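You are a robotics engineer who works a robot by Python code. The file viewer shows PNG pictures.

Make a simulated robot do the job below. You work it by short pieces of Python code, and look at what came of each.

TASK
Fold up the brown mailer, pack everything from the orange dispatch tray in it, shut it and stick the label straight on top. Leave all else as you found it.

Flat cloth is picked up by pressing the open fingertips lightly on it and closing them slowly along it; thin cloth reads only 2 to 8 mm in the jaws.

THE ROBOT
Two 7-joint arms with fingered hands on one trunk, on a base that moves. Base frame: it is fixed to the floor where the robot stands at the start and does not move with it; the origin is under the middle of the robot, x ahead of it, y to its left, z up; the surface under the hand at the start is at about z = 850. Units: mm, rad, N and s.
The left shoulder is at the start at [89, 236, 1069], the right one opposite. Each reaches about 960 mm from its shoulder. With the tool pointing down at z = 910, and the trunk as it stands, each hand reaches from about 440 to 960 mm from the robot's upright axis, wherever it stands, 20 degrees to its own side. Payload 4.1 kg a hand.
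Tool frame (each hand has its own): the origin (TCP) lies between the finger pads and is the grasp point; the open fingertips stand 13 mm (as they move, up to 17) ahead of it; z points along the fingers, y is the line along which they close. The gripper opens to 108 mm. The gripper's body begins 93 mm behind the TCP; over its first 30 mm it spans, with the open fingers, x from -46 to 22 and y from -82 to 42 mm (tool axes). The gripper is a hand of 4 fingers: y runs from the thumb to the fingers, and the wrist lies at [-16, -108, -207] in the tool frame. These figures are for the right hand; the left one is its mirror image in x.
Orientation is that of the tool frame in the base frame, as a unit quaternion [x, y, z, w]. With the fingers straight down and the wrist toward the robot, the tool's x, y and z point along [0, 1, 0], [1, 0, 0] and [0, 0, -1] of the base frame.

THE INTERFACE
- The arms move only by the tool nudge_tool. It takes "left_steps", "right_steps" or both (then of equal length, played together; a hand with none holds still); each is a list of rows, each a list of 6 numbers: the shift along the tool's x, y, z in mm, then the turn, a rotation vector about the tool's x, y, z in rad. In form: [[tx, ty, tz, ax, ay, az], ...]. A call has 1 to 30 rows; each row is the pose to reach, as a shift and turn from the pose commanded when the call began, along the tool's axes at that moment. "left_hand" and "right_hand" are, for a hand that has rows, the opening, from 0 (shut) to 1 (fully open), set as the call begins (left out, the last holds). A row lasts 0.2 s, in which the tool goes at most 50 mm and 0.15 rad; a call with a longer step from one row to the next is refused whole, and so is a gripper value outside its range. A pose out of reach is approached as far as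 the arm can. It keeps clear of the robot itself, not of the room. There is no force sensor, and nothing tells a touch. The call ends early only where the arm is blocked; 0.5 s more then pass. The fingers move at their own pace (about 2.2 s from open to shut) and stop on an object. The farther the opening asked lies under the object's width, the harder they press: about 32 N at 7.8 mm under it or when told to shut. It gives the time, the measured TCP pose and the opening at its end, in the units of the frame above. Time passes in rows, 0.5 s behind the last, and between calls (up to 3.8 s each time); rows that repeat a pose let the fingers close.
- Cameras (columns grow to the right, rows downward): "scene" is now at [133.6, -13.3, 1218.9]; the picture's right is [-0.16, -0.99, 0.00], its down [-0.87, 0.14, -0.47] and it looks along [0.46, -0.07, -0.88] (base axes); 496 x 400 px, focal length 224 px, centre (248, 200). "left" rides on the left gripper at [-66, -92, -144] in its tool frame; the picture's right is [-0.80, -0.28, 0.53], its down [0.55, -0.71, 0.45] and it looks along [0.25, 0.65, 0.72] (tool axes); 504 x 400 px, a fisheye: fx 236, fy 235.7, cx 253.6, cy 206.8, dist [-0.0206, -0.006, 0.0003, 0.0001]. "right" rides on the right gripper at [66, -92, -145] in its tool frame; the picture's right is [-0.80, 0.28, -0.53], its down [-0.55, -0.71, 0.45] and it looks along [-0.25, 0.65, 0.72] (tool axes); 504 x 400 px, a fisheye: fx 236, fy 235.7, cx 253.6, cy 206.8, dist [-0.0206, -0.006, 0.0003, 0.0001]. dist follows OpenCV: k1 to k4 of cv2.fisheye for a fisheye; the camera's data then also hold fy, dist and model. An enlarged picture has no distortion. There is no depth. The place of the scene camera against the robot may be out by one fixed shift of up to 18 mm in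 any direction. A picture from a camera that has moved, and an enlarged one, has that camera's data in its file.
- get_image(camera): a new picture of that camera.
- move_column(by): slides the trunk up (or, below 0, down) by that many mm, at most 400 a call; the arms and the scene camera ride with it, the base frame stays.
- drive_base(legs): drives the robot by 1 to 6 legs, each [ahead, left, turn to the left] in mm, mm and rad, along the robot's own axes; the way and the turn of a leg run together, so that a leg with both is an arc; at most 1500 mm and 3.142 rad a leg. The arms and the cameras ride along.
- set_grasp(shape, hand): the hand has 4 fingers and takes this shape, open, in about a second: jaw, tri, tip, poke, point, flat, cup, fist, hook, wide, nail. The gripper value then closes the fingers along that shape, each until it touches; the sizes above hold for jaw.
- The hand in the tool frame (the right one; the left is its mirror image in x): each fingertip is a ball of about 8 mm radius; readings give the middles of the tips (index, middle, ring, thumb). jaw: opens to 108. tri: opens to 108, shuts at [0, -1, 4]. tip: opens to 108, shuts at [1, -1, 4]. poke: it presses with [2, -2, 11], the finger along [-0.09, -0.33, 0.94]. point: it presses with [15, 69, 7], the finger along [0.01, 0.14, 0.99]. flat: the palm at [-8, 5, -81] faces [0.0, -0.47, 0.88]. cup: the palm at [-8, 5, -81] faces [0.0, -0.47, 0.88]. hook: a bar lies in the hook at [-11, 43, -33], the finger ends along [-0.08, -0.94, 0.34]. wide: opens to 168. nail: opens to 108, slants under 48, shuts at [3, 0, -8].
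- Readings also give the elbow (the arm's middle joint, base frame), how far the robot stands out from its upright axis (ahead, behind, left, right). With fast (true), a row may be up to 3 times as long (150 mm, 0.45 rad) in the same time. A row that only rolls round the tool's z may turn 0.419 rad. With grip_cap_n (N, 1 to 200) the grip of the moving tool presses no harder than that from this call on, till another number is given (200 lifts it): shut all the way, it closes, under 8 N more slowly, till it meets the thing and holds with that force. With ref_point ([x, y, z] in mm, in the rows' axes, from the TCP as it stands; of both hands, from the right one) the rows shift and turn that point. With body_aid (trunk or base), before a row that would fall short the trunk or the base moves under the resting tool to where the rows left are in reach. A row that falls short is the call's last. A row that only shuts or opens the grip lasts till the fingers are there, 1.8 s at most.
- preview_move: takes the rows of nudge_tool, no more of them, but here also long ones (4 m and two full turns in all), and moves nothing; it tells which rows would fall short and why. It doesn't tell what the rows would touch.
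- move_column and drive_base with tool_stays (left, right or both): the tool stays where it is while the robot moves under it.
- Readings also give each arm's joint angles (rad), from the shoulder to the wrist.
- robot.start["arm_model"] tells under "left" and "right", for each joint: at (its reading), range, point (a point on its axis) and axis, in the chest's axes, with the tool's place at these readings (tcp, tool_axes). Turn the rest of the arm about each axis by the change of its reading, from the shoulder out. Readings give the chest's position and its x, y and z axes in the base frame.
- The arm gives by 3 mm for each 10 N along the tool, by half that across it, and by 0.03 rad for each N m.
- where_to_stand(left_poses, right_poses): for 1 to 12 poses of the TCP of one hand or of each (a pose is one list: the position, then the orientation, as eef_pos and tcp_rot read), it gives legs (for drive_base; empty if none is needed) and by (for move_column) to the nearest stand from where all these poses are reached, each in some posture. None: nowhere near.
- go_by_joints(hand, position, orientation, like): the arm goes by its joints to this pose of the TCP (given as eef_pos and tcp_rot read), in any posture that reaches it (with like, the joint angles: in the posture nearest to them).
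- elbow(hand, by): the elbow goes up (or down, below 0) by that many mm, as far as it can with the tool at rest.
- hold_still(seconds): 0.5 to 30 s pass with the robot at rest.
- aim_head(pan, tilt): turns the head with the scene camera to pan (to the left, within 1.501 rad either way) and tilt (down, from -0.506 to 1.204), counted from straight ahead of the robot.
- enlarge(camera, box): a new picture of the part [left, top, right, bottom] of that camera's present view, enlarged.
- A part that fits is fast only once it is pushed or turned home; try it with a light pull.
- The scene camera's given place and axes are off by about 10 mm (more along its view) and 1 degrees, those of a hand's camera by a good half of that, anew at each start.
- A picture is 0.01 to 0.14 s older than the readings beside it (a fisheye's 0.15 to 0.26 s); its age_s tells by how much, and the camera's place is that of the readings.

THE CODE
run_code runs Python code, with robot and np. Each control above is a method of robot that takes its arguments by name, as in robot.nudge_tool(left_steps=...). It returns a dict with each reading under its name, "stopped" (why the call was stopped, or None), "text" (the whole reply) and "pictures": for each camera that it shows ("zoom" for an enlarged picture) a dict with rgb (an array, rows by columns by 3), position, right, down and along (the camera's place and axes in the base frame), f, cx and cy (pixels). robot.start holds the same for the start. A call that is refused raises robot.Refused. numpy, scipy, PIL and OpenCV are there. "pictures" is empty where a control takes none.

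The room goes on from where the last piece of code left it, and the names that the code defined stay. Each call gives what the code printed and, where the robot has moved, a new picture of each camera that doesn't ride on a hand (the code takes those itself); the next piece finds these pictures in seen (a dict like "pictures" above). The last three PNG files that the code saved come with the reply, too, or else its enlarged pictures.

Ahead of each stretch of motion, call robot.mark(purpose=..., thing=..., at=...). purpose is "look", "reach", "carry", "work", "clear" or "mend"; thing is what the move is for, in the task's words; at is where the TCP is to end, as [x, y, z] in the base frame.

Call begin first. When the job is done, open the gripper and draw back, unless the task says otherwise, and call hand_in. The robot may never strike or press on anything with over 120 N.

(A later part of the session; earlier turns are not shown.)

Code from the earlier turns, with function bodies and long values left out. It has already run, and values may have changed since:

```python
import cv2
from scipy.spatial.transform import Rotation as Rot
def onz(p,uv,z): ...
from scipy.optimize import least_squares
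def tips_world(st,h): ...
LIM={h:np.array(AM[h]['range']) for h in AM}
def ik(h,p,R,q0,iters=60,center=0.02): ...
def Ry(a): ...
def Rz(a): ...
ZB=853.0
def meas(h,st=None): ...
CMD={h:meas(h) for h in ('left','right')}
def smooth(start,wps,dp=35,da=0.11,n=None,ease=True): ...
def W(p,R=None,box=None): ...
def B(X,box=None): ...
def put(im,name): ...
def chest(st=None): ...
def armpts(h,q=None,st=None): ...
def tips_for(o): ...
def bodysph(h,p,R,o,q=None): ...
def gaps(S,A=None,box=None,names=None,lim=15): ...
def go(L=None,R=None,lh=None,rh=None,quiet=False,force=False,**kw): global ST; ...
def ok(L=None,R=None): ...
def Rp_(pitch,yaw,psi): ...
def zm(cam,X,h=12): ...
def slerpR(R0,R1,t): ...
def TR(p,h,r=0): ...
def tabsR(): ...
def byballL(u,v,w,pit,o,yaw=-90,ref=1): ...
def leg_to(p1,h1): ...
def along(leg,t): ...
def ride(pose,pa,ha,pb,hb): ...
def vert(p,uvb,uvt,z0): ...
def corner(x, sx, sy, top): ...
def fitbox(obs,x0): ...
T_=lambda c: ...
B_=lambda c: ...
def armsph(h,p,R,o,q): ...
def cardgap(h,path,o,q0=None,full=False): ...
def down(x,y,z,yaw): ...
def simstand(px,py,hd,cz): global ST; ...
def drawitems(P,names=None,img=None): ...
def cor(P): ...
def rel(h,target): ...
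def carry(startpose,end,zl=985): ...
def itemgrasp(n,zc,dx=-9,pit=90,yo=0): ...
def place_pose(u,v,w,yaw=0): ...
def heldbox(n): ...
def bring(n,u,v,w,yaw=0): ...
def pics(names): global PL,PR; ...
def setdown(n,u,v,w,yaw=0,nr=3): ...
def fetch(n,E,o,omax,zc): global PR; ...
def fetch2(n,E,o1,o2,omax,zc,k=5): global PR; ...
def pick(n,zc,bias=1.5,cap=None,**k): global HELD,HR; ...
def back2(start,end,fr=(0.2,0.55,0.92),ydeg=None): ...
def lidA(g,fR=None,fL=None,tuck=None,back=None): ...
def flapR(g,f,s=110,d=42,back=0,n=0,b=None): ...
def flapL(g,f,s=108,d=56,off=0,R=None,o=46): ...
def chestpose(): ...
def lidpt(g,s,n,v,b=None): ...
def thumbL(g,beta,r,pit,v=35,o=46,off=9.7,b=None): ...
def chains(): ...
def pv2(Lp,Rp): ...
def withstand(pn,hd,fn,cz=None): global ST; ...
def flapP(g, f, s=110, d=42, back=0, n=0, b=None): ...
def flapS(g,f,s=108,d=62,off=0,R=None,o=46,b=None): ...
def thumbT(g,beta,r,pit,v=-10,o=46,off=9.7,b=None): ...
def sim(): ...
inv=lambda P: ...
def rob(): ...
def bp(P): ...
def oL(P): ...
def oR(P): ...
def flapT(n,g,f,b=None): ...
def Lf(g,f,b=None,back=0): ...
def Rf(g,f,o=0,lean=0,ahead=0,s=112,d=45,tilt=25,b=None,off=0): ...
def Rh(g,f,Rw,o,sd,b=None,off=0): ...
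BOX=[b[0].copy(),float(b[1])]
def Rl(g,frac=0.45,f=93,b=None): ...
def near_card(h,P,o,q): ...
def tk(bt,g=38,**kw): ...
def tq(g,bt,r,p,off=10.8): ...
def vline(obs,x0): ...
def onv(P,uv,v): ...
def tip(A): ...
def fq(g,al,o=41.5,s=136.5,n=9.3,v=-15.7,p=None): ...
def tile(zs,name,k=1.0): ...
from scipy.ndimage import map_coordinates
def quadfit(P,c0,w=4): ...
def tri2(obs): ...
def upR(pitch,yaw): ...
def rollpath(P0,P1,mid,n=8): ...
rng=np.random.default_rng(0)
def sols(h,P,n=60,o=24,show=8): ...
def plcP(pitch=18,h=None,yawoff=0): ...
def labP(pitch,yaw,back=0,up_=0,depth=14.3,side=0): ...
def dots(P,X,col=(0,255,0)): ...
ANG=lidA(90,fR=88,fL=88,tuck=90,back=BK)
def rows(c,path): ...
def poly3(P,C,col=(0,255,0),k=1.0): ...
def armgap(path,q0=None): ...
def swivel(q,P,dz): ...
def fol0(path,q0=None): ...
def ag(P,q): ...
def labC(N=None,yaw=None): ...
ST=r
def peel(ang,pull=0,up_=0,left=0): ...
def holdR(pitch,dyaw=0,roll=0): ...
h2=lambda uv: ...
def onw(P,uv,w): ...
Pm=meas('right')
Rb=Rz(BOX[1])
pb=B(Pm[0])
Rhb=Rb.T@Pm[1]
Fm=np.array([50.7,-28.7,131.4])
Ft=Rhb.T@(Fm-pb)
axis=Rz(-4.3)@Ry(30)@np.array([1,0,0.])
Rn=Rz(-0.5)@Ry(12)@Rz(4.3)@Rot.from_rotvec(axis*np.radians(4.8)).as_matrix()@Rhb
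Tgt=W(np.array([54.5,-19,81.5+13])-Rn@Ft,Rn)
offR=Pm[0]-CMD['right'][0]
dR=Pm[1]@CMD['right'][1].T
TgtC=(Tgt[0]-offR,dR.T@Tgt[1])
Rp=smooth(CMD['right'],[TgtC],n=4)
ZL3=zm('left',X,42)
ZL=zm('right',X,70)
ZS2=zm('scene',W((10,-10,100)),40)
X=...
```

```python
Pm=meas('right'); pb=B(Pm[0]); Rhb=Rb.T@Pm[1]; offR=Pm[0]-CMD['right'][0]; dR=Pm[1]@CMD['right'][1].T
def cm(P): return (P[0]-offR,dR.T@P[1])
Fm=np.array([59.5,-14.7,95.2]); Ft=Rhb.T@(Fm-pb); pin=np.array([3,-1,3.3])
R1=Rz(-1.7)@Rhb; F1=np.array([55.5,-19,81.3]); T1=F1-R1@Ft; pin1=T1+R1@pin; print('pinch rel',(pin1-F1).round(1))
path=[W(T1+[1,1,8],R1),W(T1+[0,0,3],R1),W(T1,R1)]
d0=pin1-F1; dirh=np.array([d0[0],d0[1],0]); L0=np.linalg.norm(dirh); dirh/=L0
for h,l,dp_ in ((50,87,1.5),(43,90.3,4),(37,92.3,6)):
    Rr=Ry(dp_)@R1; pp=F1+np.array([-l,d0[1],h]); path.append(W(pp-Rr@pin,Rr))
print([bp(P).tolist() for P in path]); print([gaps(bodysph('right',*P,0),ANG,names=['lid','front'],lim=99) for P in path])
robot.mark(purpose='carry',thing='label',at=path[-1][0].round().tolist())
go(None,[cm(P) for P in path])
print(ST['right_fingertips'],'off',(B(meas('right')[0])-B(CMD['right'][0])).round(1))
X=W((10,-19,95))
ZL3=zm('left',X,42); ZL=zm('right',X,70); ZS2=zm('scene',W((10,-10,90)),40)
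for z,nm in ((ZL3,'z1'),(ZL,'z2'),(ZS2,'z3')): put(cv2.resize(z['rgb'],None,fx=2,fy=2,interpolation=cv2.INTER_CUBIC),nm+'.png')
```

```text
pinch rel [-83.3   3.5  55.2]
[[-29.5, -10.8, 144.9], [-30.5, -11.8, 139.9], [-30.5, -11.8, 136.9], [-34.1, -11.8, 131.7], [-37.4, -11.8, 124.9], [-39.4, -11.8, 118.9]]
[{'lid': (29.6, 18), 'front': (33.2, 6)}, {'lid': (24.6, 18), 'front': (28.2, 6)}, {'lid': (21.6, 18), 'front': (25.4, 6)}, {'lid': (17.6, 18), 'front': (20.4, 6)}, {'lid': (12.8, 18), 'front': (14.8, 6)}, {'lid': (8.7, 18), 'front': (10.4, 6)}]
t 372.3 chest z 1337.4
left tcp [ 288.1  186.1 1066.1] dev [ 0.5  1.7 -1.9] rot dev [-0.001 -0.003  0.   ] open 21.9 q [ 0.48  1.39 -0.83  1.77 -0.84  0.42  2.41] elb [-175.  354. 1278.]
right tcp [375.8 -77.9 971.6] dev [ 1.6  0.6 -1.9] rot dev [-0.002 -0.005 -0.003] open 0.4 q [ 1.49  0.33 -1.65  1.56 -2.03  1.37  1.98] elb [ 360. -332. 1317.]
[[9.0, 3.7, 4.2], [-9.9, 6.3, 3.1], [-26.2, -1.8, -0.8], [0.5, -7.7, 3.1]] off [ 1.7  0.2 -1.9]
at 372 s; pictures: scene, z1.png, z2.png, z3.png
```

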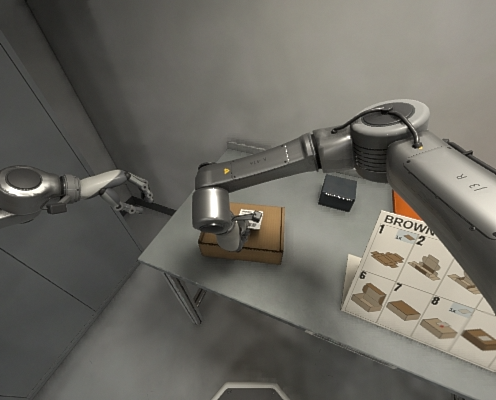

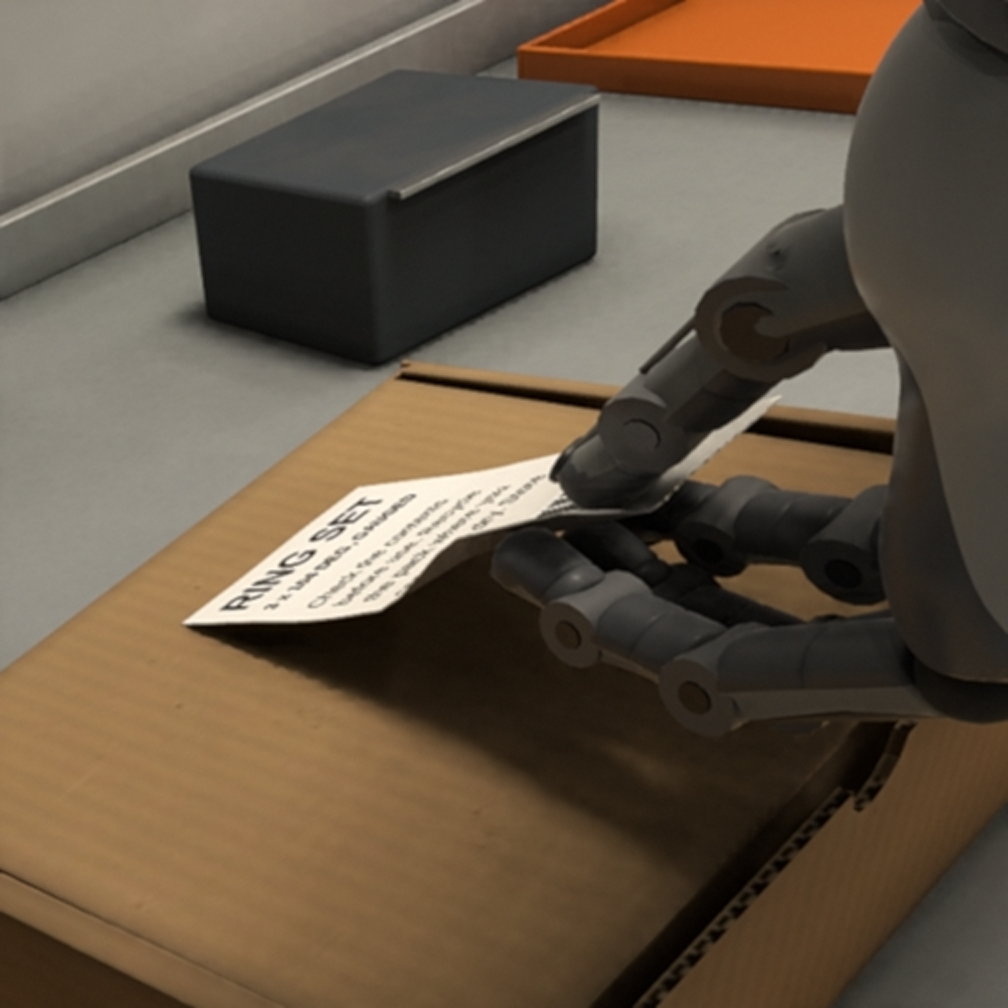

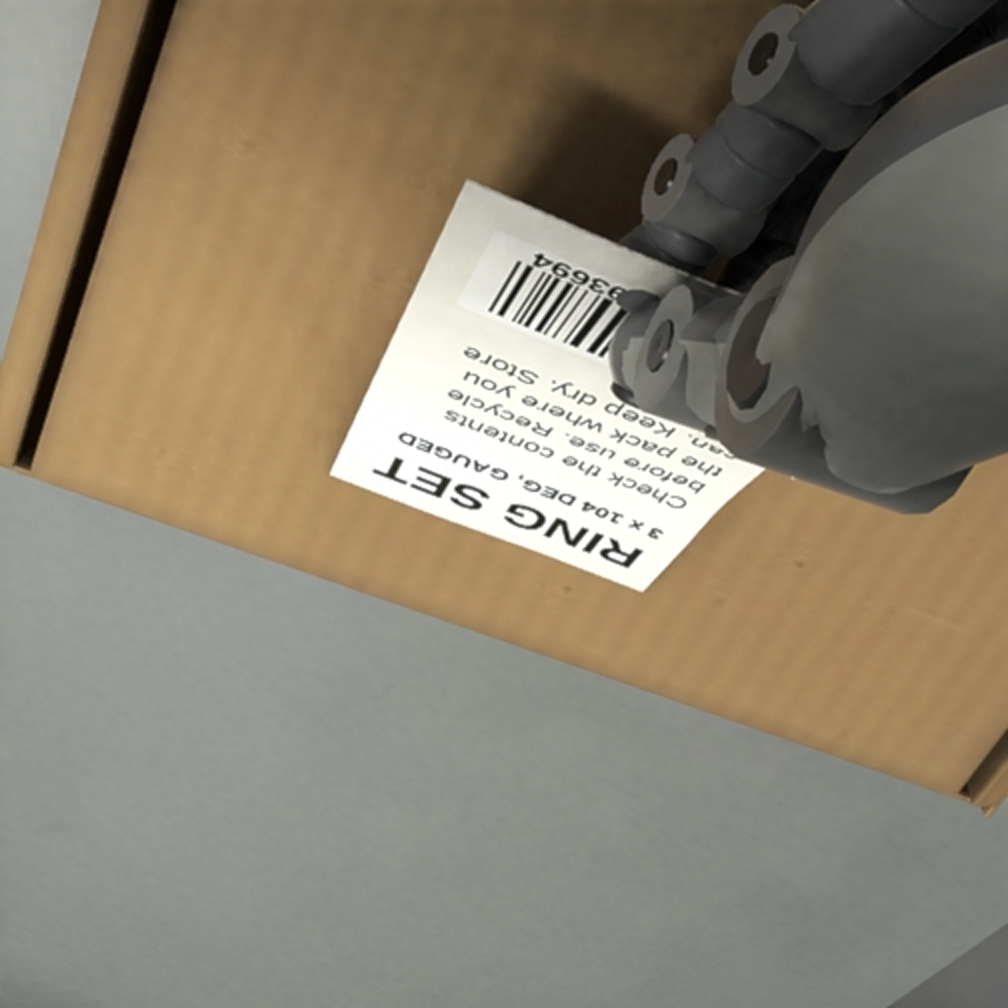

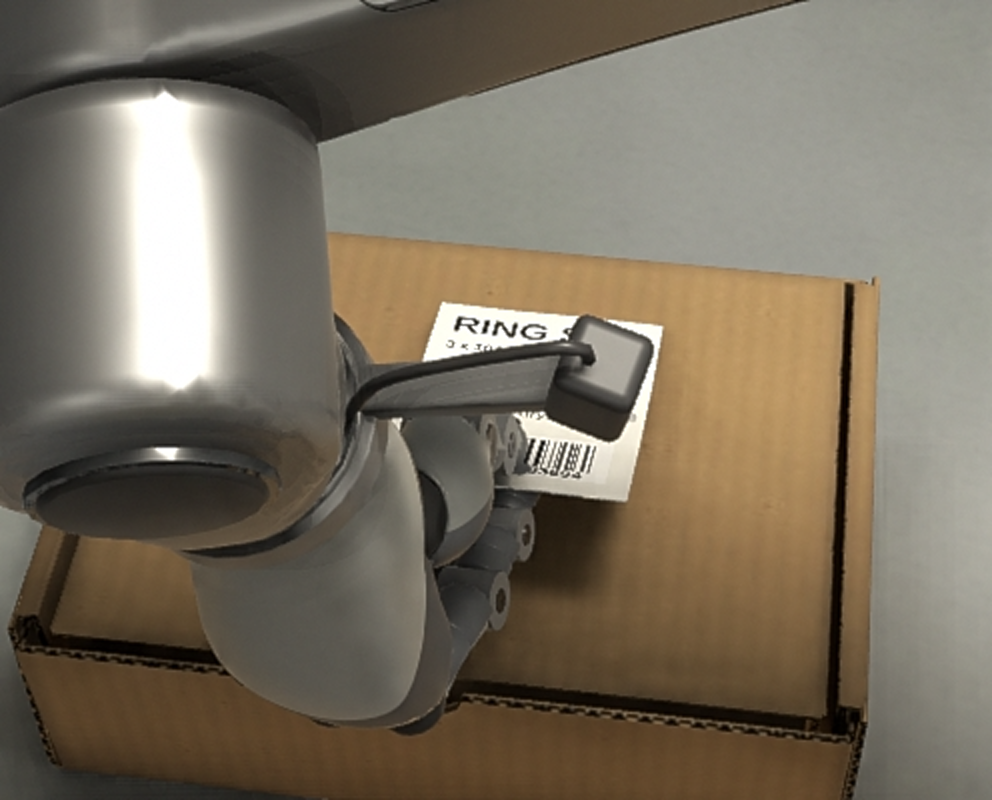

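```python
def ang(a,b): d=np.array(b[:2])-np.array(a[:2]); return round(float(np.degrees(np.arctan2(d[0],-d[1]))),2)
for nm,P,e,l in (('scene',ZS2,((442,302),(663,326)),((330,233),(845,282))),('right',ZL,((644,592),(330,474)),((960,792),(30,472))),('left',ZL3,((184,624),(357,486)),((0,672),(398,375)))):
    a_,b_=[onw(P,h2(uv),82.5) for uv in e]; c_,d_=[onw(P,h2(uv),82.5) for uv in l]; print(nm,a_,b_,'label',ang(a_,b_),'lid',ang(c_,d_),c_,d_)
RLp=Rp_(104,0,-7)
tl=tips_for(22)*[-1,1,1]; print((tl@RLp.T).round(1))
def lidw(u): return 80.5+(u+45)*0.02
def pressP(u,v,h,R=None):
    R=RLp if R is None else R
    t=tl@R.T; return W(np.array([u-t[1,0],v-t[1,1],lidw(u)+8.3+h-t[:3,2].mean()]),R)
LP=smooth(CMD['left'],[(W((20,130,175)),slerpR(CMD['left'][1],pressP(0,0,0)[1],0.65)),pressP(52,-2,42),pressP(50,-9,14)],dp=35,da=0.12)
print(len(LP),ok(LP,None))
def folL(path,q0=None):
    c_,A_=chest(); q=np.array(ST['left_joint angles'] if q0 is None else q0,float); out=[]
    for p,R in path: q=ik('left',A_.T@(p-c_),A_.T@R,q,iters=25,center=0)[0]; out.append(q.copy())
    return out
SR=armsph('right',*meas('right'),0,np.array(ST['right_joint angles']))
def dd(S1,S2): return round((np.linalg.norm(S1[:,None,:3]-S2[None,:,:3],axis=2)-S1[:,None,3]-S2[None,:,3]).min())
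for P,q in zip(LP+[pressP(50,-9,-2)],folL(LP+[pressP(50,-9,-2)])):
    S=armsph('left',*P,22,q); print(bp(P),q.round(2),'R',dd(S,SR),'box',round(min(v[0] for v in gaps(S,ANG,lim=9999).values())))
print(B(pressP(50,-9,-2)[0]+tl@pressP(50,-9,-2)[1].T).round(1))
```

```text
scene [57.7 19.6 82.5] [ 55.5 -56.5  82.5] label -1.66 lid -0.89 [85.3 63.6 82.5] [  82.5 -117.3   82.5]
right [56.5 18.4 82.5] [ 54.5 -57.9  82.5] label -1.5 lid -0.29 [ 83.5 116.6  82.5] [  82.3 -118.6   82.5]
left [54.7 20.2 82.5] [ 54.2 -56.3  82.5] label -0.37 lid -1.29 [84.7 59.3 82.5] [  80.7 -118.5   82.5]
[[ 16.5  -9.5  -7.4]
 [ 16.    9.4  -9.4]
 [ 16.4  27.8  -7.6]
 [-18.    0.2   1.3]]
11 left hand would fall short: row 7, 8, 9, 10, 11 (row 7: joint 3, 7 at its end (1 is at the shoulder); short by 23.0 mm and 0.052 rad; the last pose is in reach with the trunk moved by -150.0 mm; with body_aid the robot looks for a
[-57.9 253.2 211.1] [ 0.71  1.41 -1.1   1.77 -0.84  0.34  2.5 ] R 153 box 162
[-35.3 228.2 203.2] [ 1.17  1.39 -1.66  1.78 -0.79  0.17  2.64] R 132 box 140
[-15.  201.3 195.2] [ 1.53  1.26 -2.1   1.78 -0.63  0.02  2.7 ] R 84 box 118
[  2.5 172.5 186.9] [ 1.71  1.09 -2.33  1.77 -0.46 -0.06  2.75] R 38 box 98
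[ 16.1 141.9 178.3] [ 1.82  0.92 -2.47  1.76 -0.28 -0.11  2.77] R -4 box 81
[ 25.1 109.4 170.5] [ 1.88  0.77 -2.54  1.75 -0.05 -0.14  2.73] R -35 box 70
[ 30.8  75.6 165.3] [ 1.92  0.66 -2.54  1.79  0.34 -0.2   2.48] R -28 box 66
[ 34.8  41.6 160.2] [ 1.95  0.54 -2.54  1.78  0.63 -0.23  2.35] R -23 box 60
[ 36.9   7.9 152.3] [ 1.98  0.42 -2.54  1.75  0.87 -0.23  2.26] R -57 box 52
[ 35.1 -15.6 129.9] [ 1.96  0.34 -2.53  1.7   0.91 -0.24  2.28] R -73 box 30
[ 34.  -18.4 112.8] [ 1.92  0.33 -2.53  1.68  0.87 -0.26  2.31] R -65 box 13
[ 34.  -18.4  96.8] [ 1.88  0.32 -2.52  1.65  0.84 -0.27  2.32] R -58 box -3
[[ 50.5 -27.9  89.5]
 [ 50.   -9.   87.4]
 [ 50.5   9.4  89.2]
 [ 16.  -18.2  98.2]]
at 372 s; pictures: scene
```

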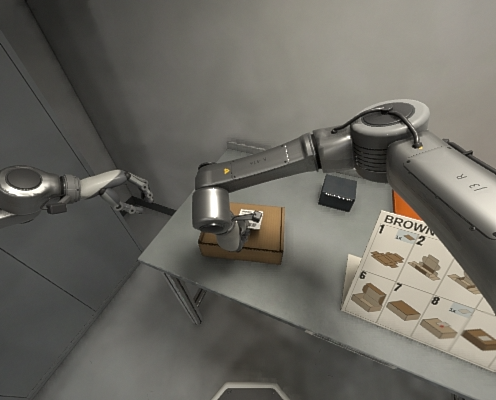

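```python
def solsL(P,n=50,show=5):
    c,A=chest(); out=[]
    for _ in range(n):
        q,ep,er,_p=ik('left',A.T@(P[0]-c),A.T@P[1],rng.uniform(LIM['left'][:,0],LIM['left'][:,1])*0.8,iters=70)
        if ep<1 and er<0.01 and not any(abs(q-x[0]).max()<0.25 for x in out):
            S=armsph('left',*P,22,q); m=np.min(np.minimum(q-LIM['left'][:,0],LIM['left'][:,1]-q))
            out.append((q,round(m,2),dd(S,SR),armpts('left',q)[2][3].round()))
    out.sort(key=lambda x:-min(x[1],0.4)*100-min(x[2],60))
    for x in out[:show]: print('  ',x[0].round(2),'margin',x[1],'toR',x[2],'elbow',x[3])
    return out
for R_ in ((104,0,-7),(95,0,-7),(100,-20,-7),(100,-45,-7),(90,-95,0),(75,-95,0)):
    print(R_); solsL(pressP(50,-9,-2,Rp_(*R_)),show=4)
```

```text
(104, 0, -7)
   [ 1.23  0.54 -1.3   1.32 -2.07  1.08 -2.1 ] margin 0.8 toR -21 elbow [ 157.  185. 1254.]
   [ 1.04  0.47 -0.99  1.34 -2.27  1.26 -2.23] margin 0.6 toR -21 elbow [ 135.  177. 1190.]
   [ 0.83  0.31 -0.59  1.38 -2.57  1.48 -2.46] margin 0.3 toR -20 elbow [ 107.  132. 1111.]
   [ 1.08  0.52 -1.29  1.66  0.81 -1.24  1.35] margin 0.77 toR -58 elbow [ 132.  187. 1198.]
(95, 0, -7)
   [ 0.97  0.5  -0.96  1.49 -2.46  1.24 -2.15] margin 0.4 toR -40 elbow [ 115.  187. 1169.]
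   [ 1.67  0.47 -2.02  1.43 -2.01  0.62 -1.52] margin 0.54 toR -42 elbow [ 200.  130. 1395.]
   [ 1.39  0.57 -1.59  1.45 -2.17  0.89 -1.77] margin 0.69 toR -42 elbow [ 169.  185. 1310.]
   [ 0.62  0.17 -0.71  1.66  0.23 -1.49  0.86] margin 0.51 toR -50 elbow [  59.   75. 1041.]
(100, -20, -7)
   [ 1.2   0.59 -1.32  1.33 -1.95  0.91 -2.51] margin 0.49 toR -28 elbow [ 144.  203. 1252.]
   [ 0.97  0.5  -0.91  1.34 -2.19  1.16 -2.67] margin 0.33 toR -27 elbow [ 115.  188. 1170.]
   [ 1.59  0.57 -2.07  1.69  0.91 -0.5   1.52] margin 0.5 toR -44 elbow [ 179.  174. 1372.]
   [ 0.88  0.46 -1.02  1.66  0.75 -1.26  0.8 ] margin 0.75 toR -49 elbow [  98.  176. 1134.]
(100, -45, -7)
   [ 1.65  0.51 -2.29  1.31 -0.41  0.28  2.54] margin 0.28 toR 6 elbow [ 191.  151. 1387.]
   [ 0.73  0.16 -0.23  1.25 -2.47  1.51  2.73] margin 0.27 toR 5 elbow [  94.   88. 1075.]
   [ 1.73  0.47 -2.43  1.41  0.09  0.18  2.13] margin 0.14 toR 7 elbow [ 197.  132. 1408.]
   [ 0.68 -0.01  0.02  1.29 -2.72  1.63  2.56] margin 0.14 toR 5 elbow [  90.   32. 1056.]
(90, -95, 0)
   [ 1.15  0.51 -1.34  0.91 -1.06  1.06  1.71] margin 0.87 toR 45 elbow [ 148.  181. 1223.]
   [ 0.92  0.33 -0.61  0.88 -1.74  1.41  1.76] margin 0.6 toR 45 elbow [ 129.  138. 1142.]
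   [ 1.46  0.53 -2.07  1.05 -0.23  0.77  1.38] margin 0.49 toR 45 elbow [ 179.  171. 1317.]
   [ 1.32  0.54 -1.77  0.97 -0.61  0.88  1.56] margin 0.8 toR 45 elbow [ 165.  182. 1277.]
(75, -95, 0)
   [ 0.84  0.27 -0.38  0.76 -1.68  1.47  1.55] margin 0.54 toR 44 elbow [ 115.  123. 1114.]
   [ 1.37  0.55 -2.08  1.02  0.11  0.87  1.05] margin 0.48 toR 44 elbow [ 165.  186. 1287.]
   [ 1.2   0.56 -1.68  0.91 -0.38  0.96  1.3 ] margin 0.87 toR 44 elbow [ 144.  194. 1234.]
   [ 1.12  0.57 -1.19  1.19  2.16 -0.99 -1.3 ] margin 0.71 toR 44 elbow [ 134.  202. 1223.]
at 372 s; pictures: none, as the robot has not moved
```

```python
def tipsL(o): return tips_for(o)*[-1,1,1]
def pressR(o,psi=-12):
    """orientation with thumb and middle fingertip level and side by side across the label"""
    t=tipsL(o); d=t[1]-t[3]
    s=least_squares(lambda x:(Rp_(x[0],x[1],psi)@d)[[0,2]],[88,-96]); return Rz(-0.9)@Rp_(s.x[0],s.x[1],psi)
RLp=pressR(46)
def pressP(u,v,h,o=46,R=None):
    R=RLp if R is None else R
    t=tipsL(o)@R.T; return W(np.array([u,v,lidw(u)+8.3+h])-(t[1]+t[3])/2,R)
print(B(pressP(50,-19,0)[0]+tipsL(46)@pressP(50,-19,0)[1].T).round(1))
LP=smooth(CMD['left'],[(W((25,150,180)),slerpR(CMD['left'][1],pressP(0,0,0)[1],0.65)),pressP(54,-8,42),pressP(51,-19,12)],dp=35,da=0.12)
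ext=[pressP(51,-19,-2)]
print(len(LP),ok(LP+ext,None))
for P,q in zip(LP+ext,folL(LP+ext)):
    S=armsph('left',*P,46,q); print(bp(P),q.round(2),'R',dd(S,SR),'box',round(min(v[0] for v in gaps(S,ANG,lim=9999).values())),armpts('left',q)[2][3].round())
ext2=[pressP(u,-19,-2) for u in (20,-10,-50)]
for q in folL(LP+ext+ext2)[-3:]: print(q.round(2))
```

```text
[[ 31.1 -47.3  94.5]
 [ 49.5 -49.8  90.7]
 [ 67.8 -52.2  91. ]
 [ 50.5  11.8  90.7]]
14 OK
[-62.  261.7 213.7] [ 0.53  1.34 -0.84  1.71 -0.87  0.5   2.4 ] R 155 box 168 [-160.  358. 1269.]
[-46.8 252.8 210.7] [ 0.59  1.26 -0.82  1.61 -0.92  0.66  2.36] R 148 box 158 [-131.  353. 1250.]
[-32.3 240.9 206.9] [ 0.65  1.18 -0.82  1.51 -0.96  0.79  2.31] R 141 box 147 [-100.  345. 1236.]
[-18.6 225.9 202.5] [ 0.72  1.1  -0.83  1.42 -0.99  0.91  2.24] R 133 box 134 [ -66.  335. 1227.]
[ -5.6 208.  197.2] [ 0.8   1.02 -0.87  1.32 -1.    1.01  2.18] R 124 box 120 [ -32.  323. 1223.]
[  6.8 187.4 191.1] [ 0.87  0.94 -0.91  1.23 -1.02  1.1   2.11] R 116 box 104 [   3.  308. 1221.]
[ 18.6 164.2 184.3] [ 0.94  0.86 -0.95  1.13 -1.03  1.18  2.03] R 109 box 92 [  38.  288. 1221.]
[ 29.3 138.4 177.1] [ 1.01  0.77 -1.    1.02 -1.05  1.25  1.96] R 105 box 83 [  73.  264. 1223.]
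[ 37.5 106.4 171.2] [ 1.07  0.67 -1.04  0.92 -1.07  1.32  1.89] R 91 box 72 [ 106.  235. 1226.]
[ 43.6  73.4 165.5] [ 1.13  0.57 -1.08  0.82 -1.08  1.37  1.83] R 76 box 68 [ 135.  203. 1229.]
[ 47.9  40.5 158.4] [ 1.17  0.47 -1.11  0.71 -1.09  1.41  1.77] R 63 box 61 [ 160.  168. 1232.]
[ 49.8   8.3 147.7] [ 1.21  0.37 -1.15  0.6  -1.1   1.44  1.71] R 56 box 51 [ 179.  132. 1232.]
[ 47.1 -13.8 123.9] [ 1.2   0.3  -1.16  0.53 -1.11  1.42  1.67] R 51 box 28 [ 185.  108. 1221.]
[ 45.6 -18.1 107.5] [ 1.19  0.28 -1.17  0.49 -1.11  1.41  1.64] R 44 box 11 [ 185.   99. 1214.]
[ 45.6 -18.1  93.5] [ 1.18  0.25 -1.17  0.44 -1.11  1.41  1.6 ] R 38 box -3 [ 186.   90. 1208.]
[ 1.12  0.36 -1.17  0.72 -1.14  1.33  1.74]
[ 1.07  0.44 -1.17  0.91 -1.17  1.28  1.84]
[ 1.02  0.52 -1.18  1.12 -1.21  1.22  1.94]
at 372 s; pictures: scene
```

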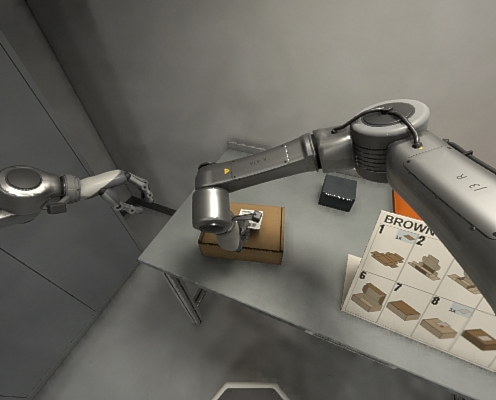

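```python
robot.mark(purpose='reach',thing='label',at=pressP(51,-19,0)[0].round().tolist())
go(LP,[CMD['right']],lh=46/108)
for h in ('left','right'): print(h,'off',(B(meas(h)[0])-B(CMD[h][0])).round(1), Rot.from_matrix(meas(h)[1]@CMD[h][1].T).as_rotvec(degrees=True).round(1))
print(B(tips_world(ST,'left')).round(1))
X=W((25,-19,95))
ZL3=zm('left',X,70); ZL=zm('right',X,70)
for z,nm in ((ZL3,'z1'),(ZL,'z2')): put(cv2.resize(z['rgb'],None,fx=2,fy=2,interpolation=cv2.INTER_CUBIC),nm+'.png')
```

```text
t 375.6 chest z 1338.5
left tcp [461.6 -67.9 957.8] dev [ 1.  -0.2 -2.7] rot dev [-0.001  0.003 -0.003] open 46.3 q [ 1.2   0.31 -1.28  0.54 -1.    1.37  1.64] elb [ 183.  106. 1223.]
right tcp [375.8 -78.1 971.9] dev [ 1.6  0.4 -1.6] rot dev [-0.001 -0.003 -0.003] open 0.4 q [ 1.49  0.32 -1.65  1.56 -2.03  1.37  1.98] elb [ 359. -331. 1319.]
left off [ 0.9 -0.4 -2.7] [-0.1  0.2 -0.2]
right off [ 1.7  0.  -1.6] [-0.  -0.2 -0.2]
[[ 34.2 -47.3 103.3]
 [ 51.1 -50.7 100.7]
 [ 69.1 -53.9  99.5]
 [ 52.8  12.4 100.1]]
at 376 s; pictures: scene, z1.png, z2.png
```

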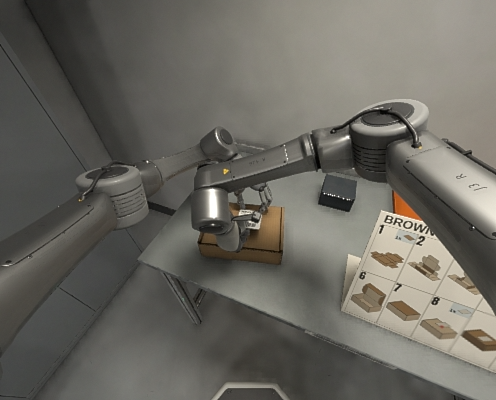

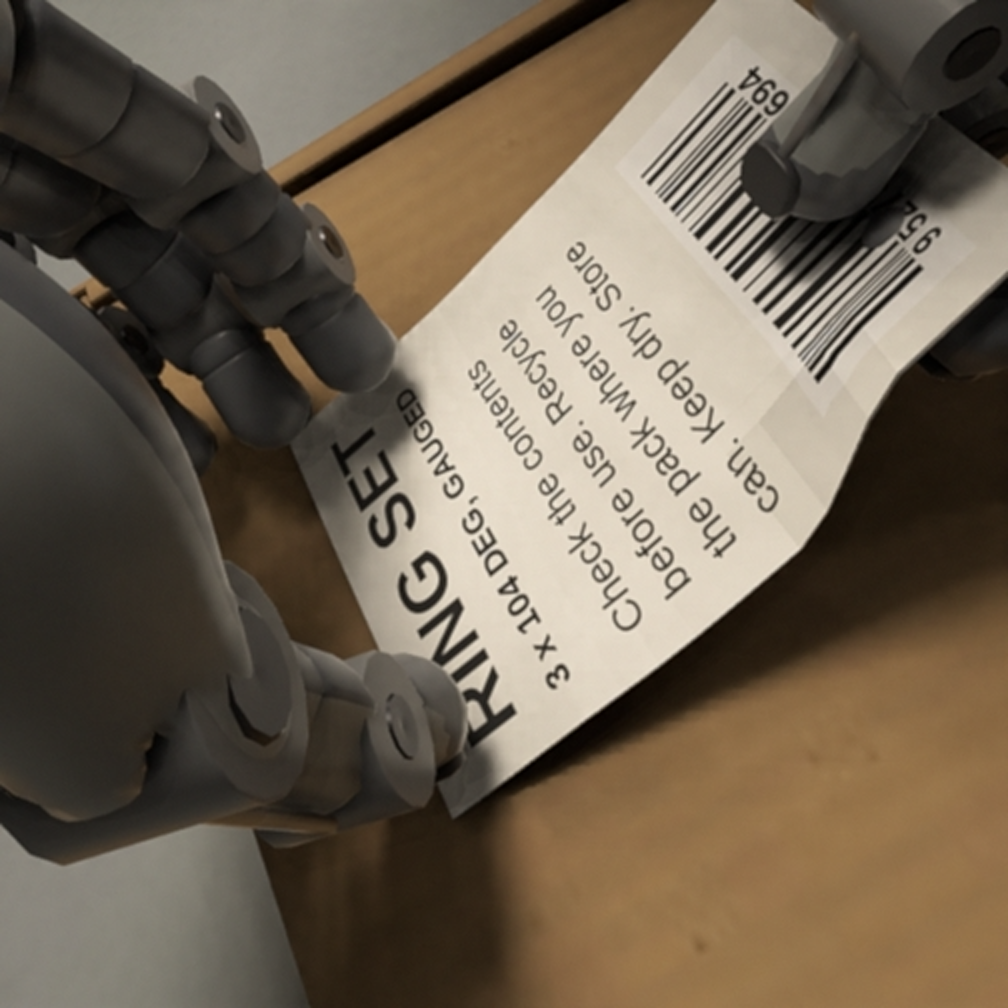

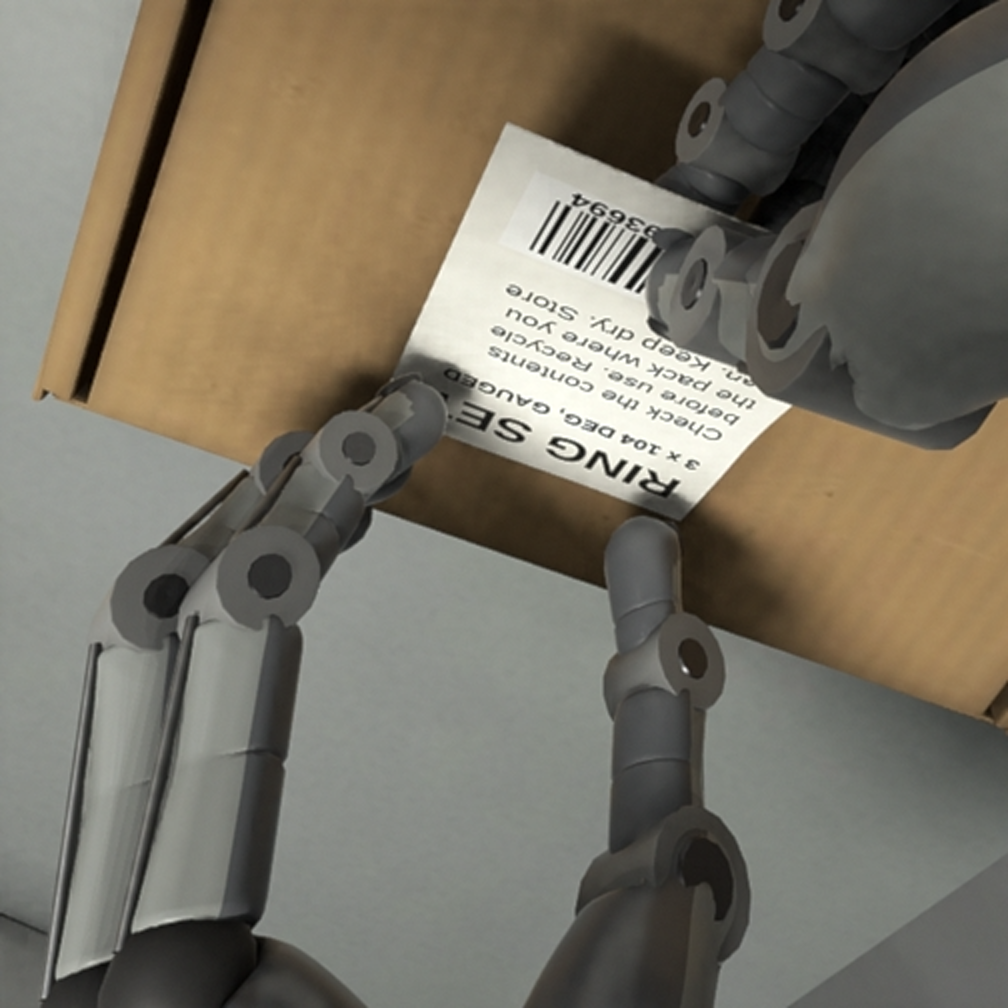

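```python
offL=meas('left')[0]-CMD['left'][0]
Lp=[oL(pressP(50,-19,4)),oL(pressP(49.5,-19,0)),oL(pressP(49.5,-19,-2.5))]
robot.mark(purpose='work',thing='label',at=Lp[-1][0].round().tolist())
go(Lp,[CMD['right']])
for h in ('left','right'): print(h,'off',(B(meas(h)[0])-B(CMD[h][0])).round(1), Rot.from_matrix(meas(h)[1]@CMD[h][1].T).as_rotvec(degrees=True).round(1))
print(B(tips_world(ST,'left')).round(1),ST['left_fingertips'])
ZL3=zm('left',X,70); ZL=zm('right',X,70)
for z,nm in ((ZL3,'z1'),(ZL,'z2')): put(cv2.resize(z['rgb'],None,fx=2,fy=2,interpolation=cv2.INTER_CUBIC),nm+'.png')
```

```text
t 376.7 chest z 1338.2
left tcp [461.2 -68.  950. ] dev [ 3.1 -0.1  1.3] rot dev [ 0.005 -0.003 -0.002] open 46.7 q [ 1.2   0.3  -1.28  0.53 -1.    1.36  1.63] elb [ 183.  107. 1215.]
right tcp [376.  -78.3 971.7] dev [ 1.8  0.2 -1.8] rot dev [-0.001 -0.003 -0.003] open 0.4 q [ 1.49  0.32 -1.65  1.56 -2.03  1.37  1.98] elb [ 361. -336. 1316.]
left off [ 3.  -0.8  1.3] [ 0.3 -0.2 -0.1]
right off [ 1.8 -0.2 -1.8] [-0.  -0.2 -0.2]
[[ 33.8 -47.3  95.3]
 [ 50.8 -50.6  92.8]
 [ 68.8 -53.8  91.6]
 [ 52.4  12.4  92.5]] [[-7.7, 30.1, 4.5], [9.7, 31.1, 3.5], [27.8, 31.9, 0.9], [2.9, -31.6, 2.8]]
at 377 s; pictures: scene, z1.png, z2.png
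```

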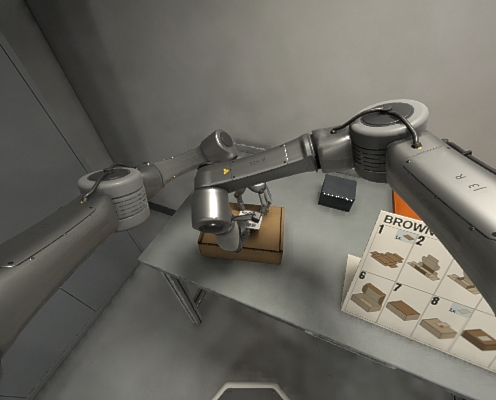

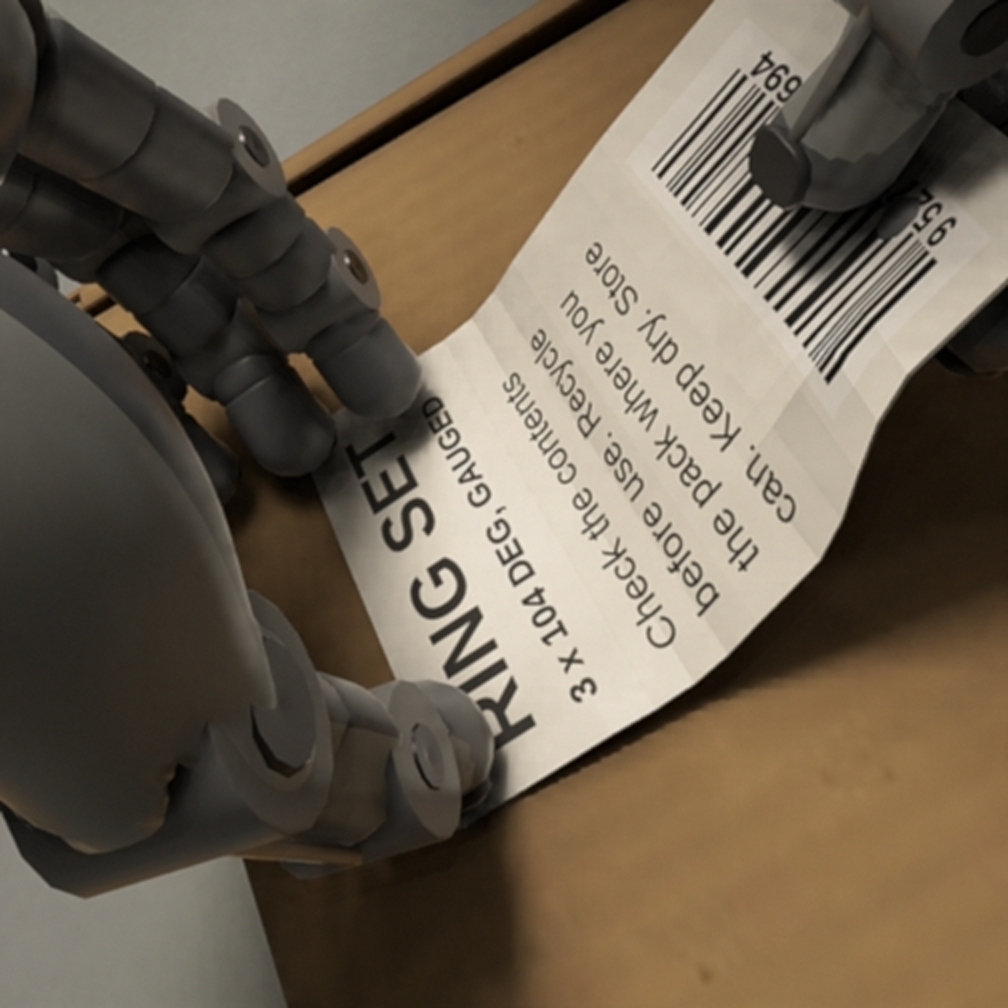

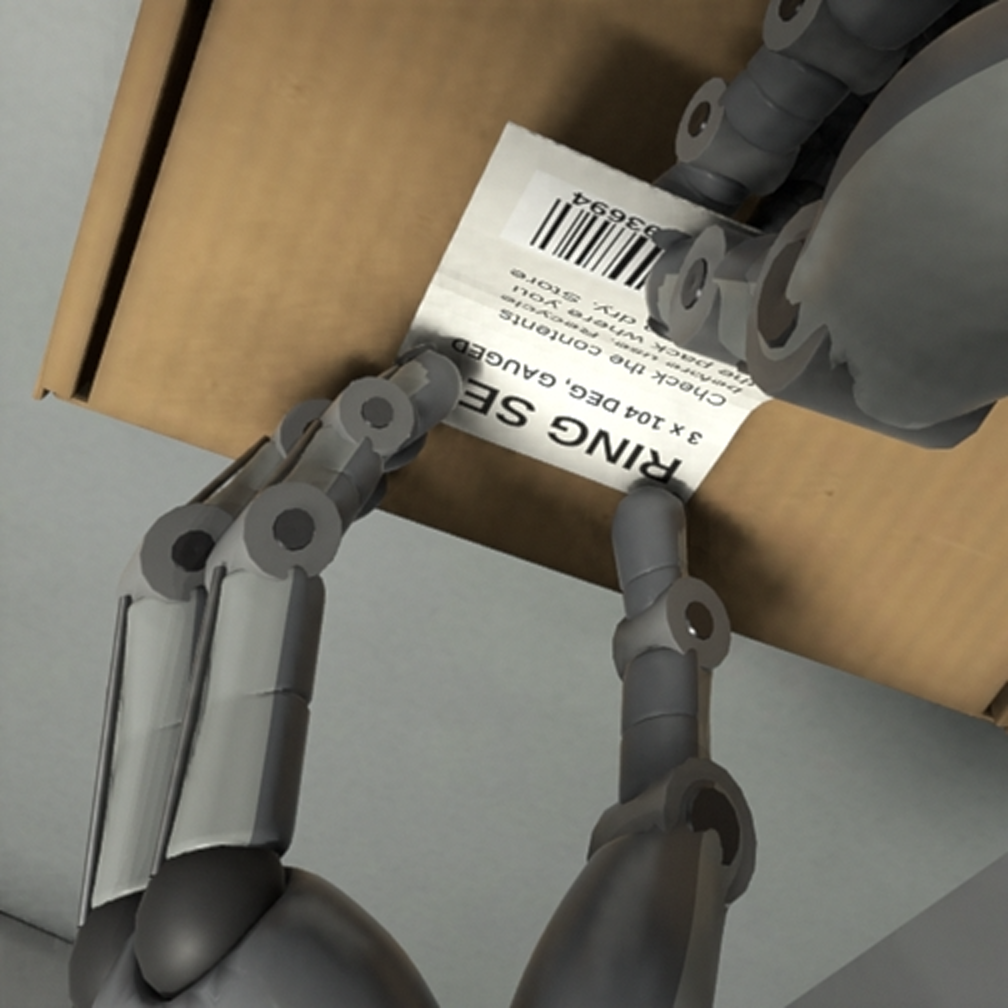

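```python
for w in (82.5,84):
    for nm,P,e in (('right',ZL,((640,484),(458,422))),('left',ZL3,((393,679),(315,482)))):
        a_,b_=[onw(P,h2(uv),w) for uv in e]; print(w,nm,a_,b_,ang(a_,b_))
print('left edge',[onw(ZL3,h2(uv),82.5).tolist() for uv in ((490,810),(650,718))],[onw(ZL,h2(uv),82.5).tolist() for uv in ((690,501),(735,440))])
pR,RR_=CMD['right']
Rout=(W((-165,-75,205)),RR_)
Rp=[(pR,RR_)]+smooth(CMD['right'],[(pR+Rb@np.array([-28,0,9.]),RR_),(pR+Rb@np.array([-70,-10,35.]),RR_),Rout],dp=28)
SL=armsph('left',*meas('left'),46,np.array(ST['left_joint angles']))
for P,q in zip(Rp,fol0(Rp)):
    S=armsph('right',*P,20,q); print(bp(P),'L',dd(S,SL),near_card('right',P,20,q)[0],gaps(S,ANG,names=['lid','front'],lim=40),q.round(2))
print(ok([CMD['left']]*len(Rp),Rp))
```

```text
82.5 right [50.6  5.6 82.5] [ 51.3 -39.5  82.5] 0.89
82.5 left [52.8 -6.2 82.5] [ 50.7 -46.5  82.5] -2.98
84 right [49.2  5.2 84. ] [ 49.9 -39.6  84. ] 0.9
84 left [52.5 -5.3 84. ] [ 50.4 -45.3  84. ] -3.01
left edge [[48.2, 18.7, 82.5], [22.9, 19.5, 82.5]] [[50.4, 18.4, 82.5], [29.0, 20.5, 82.5]]
[-41.1 -10.3 120.5] L 49 160 {'lid': (7.4, 14), 'front': (9.2, 18)} [ 1.48  0.33 -1.65  1.55 -2.02  1.36  1.97]
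[-53.   -9.7 123.7] L 45 162 {'lid': (10.6, 14), 'front': (11.9, 17)} [ 1.49  0.32 -1.65  1.58 -2.02  1.38  2.  ]
[-75.9 -10.9 132.7] L 44 168 {'lid': (21.8, 14), 'front': (20.5, 14)} [ 1.5   0.32 -1.64  1.65 -2.02  1.42  2.06]
[-96.9 -14.9 145.1] L 41 175 {'lid': (39.4, 12), 'front': (37.6, 13)} [ 1.52  0.32 -1.63  1.72 -2.01  1.45  2.12]
[-115.6  -22.6  159. ] L 42 182 {} [ 1.54  0.34 -1.62  1.8  -2.    1.49  2.18]
[-132.5  -34.2  172.7] L 48 189 {} [ 1.56  0.36 -1.61  1.88 -1.98  1.52  2.23]
[-147.4  -48.7  185.9] L 57 197 {} [ 1.58  0.38 -1.61  1.96 -1.96  1.53  2.28]
[-159.8  -65.7  198.8] L 71 204 {} [ 1.59  0.41 -1.6   2.04 -1.95  1.55  2.32]
[-165.  -75.  205.] L 78 208 {} [ 1.6   0.43 -1.6   2.08 -1.94  1.56  2.34]
OK
at 377 s; pictures: scene
```

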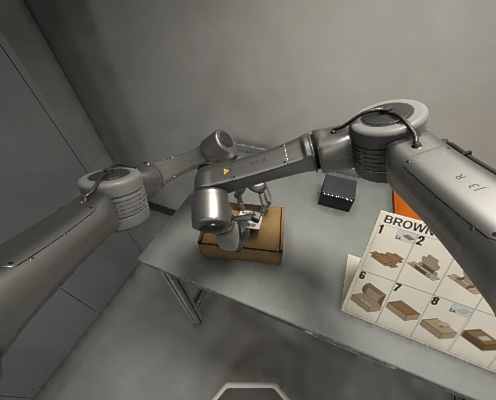

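```python
def edge(P,a,b,w=5,wh=82.5,ch=2):
    g=P['rgb'].astype(float)[...,ch]; a=np.array(h2(a)); b=np.array(h2(b)); d=(b-a)/np.linalg.norm(b-a); n=np.array([-d[1],d[0]]); pts=[]
    for t in np.linspace(0,1,40):
        s=np.arange(-w,w+.01,0.25); q=a+(b-a)*t+s[:,None]*n; pr=map_coordinates(g,[q[:,1],q[:,0]],order=1); gr=abs(np.gradient(pr)); gr[gr<gr.max()*0.6]=0
        pts.append(B(onz(P,a+(b-a)*t+n*(gr@s/gr.sum()),ZB+wh))[:2])
    pts=np.array(pts)
    for _ in range(3):
        m=pts.mean(0); v=np.linalg.svd(pts-m)[2]; r=abs((pts-m)@v[1]); pts=pts[r<=max(0.1,np.percentile(r,85))]
    an=(np.degrees(np.arctan2(v[0][1],v[0][0]))+45)%90-45
    return m.round(1).tolist(),round(float(an),2),round(float(r.mean()),2)
print('R far',edge(ZL,(465,424),(630,481)),'R lid rear',edge(ZL,(90,406),(250,462)),edge(ZL,(740,636),(980,716)),'R lid right',edge(ZL,(88,400),(208,20),w=3,ch=0))
print('L far',edge(ZL3,(390,672),(320,492)),'L left',edge(ZL3,(505,800),(650,718)),'L lid rear',edge(ZL3,(250,880),(284,1000),ch=0))
```

```text
R far ([53.7, -20.5], -0.58, 0.06) R lid rear ([84.2, -102.2], -0.5, 0.04) ([86.1, 74.3], -0.89, 0.07) R lid right ([26.8, -118.0], -1.19, 0.03)
L far ([51.7, -25.0], -2.18, 0.03) L left ([34.8, 18.7], -0.1, 0.03) L lid rear ([84.0, 17.6], -0.94, 0.02)
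at 377 s; pictures: none, as the robot has not moved
```

```python
robot.mark(purpose='clear',thing='label',at=Rout[0].round().tolist())
go([CMD['left']],Rp,rh=20/168)
for h in ('left','right'): print(h,'off',(B(meas(h)[0])-B(CMD[h][0])).round(1), Rot.from_matrix(meas(h)[1]@CMD[h][1].T).as_rotvec(degrees=True).round(1))
X=W((0,-19,85))
ZL3=zm('left',X,85); ZL=zm('right',X,50); ZS2=zm('scene',W((0,-10,85)),40)
for z,nm in ((ZL3,'z1'),(ZL,'z2'),(ZS2,'z3')): put(cv2.resize(z['rgb'],None,fx=2,fy=2,interpolation=cv2.INTER_CUBIC),nm+'.png')
```

```text
t 380.7 chest z 1331.4
left tcp [461.6 -68.9 950.8] dev [ 3.5 -1.   2.1] rot dev [ 0.005 -0.003 -0.002] open 45.4 q [ 1.2   0.31 -1.28  0.55 -1.    1.36  1.65] elb [ 186.  107. 1216.]
right tcp [ 267.7 -167.  1056.8] dev [ 0.8  1.  -1.2] rot dev [-0.001 -0.001 -0.005] open 20.4 q [ 1.6   0.43 -1.58  2.09 -1.93  1.58  2.35] elb [ 369. -351. 1370.]
left off [ 3.2 -1.7  2.1] [ 0.3 -0.2 -0.1]
right off [ 1.   0.8 -1.2] [-0.1 -0.1 -0.3]
at 381 s; pictures: scene, z1.png, z2.png, z3.png
```

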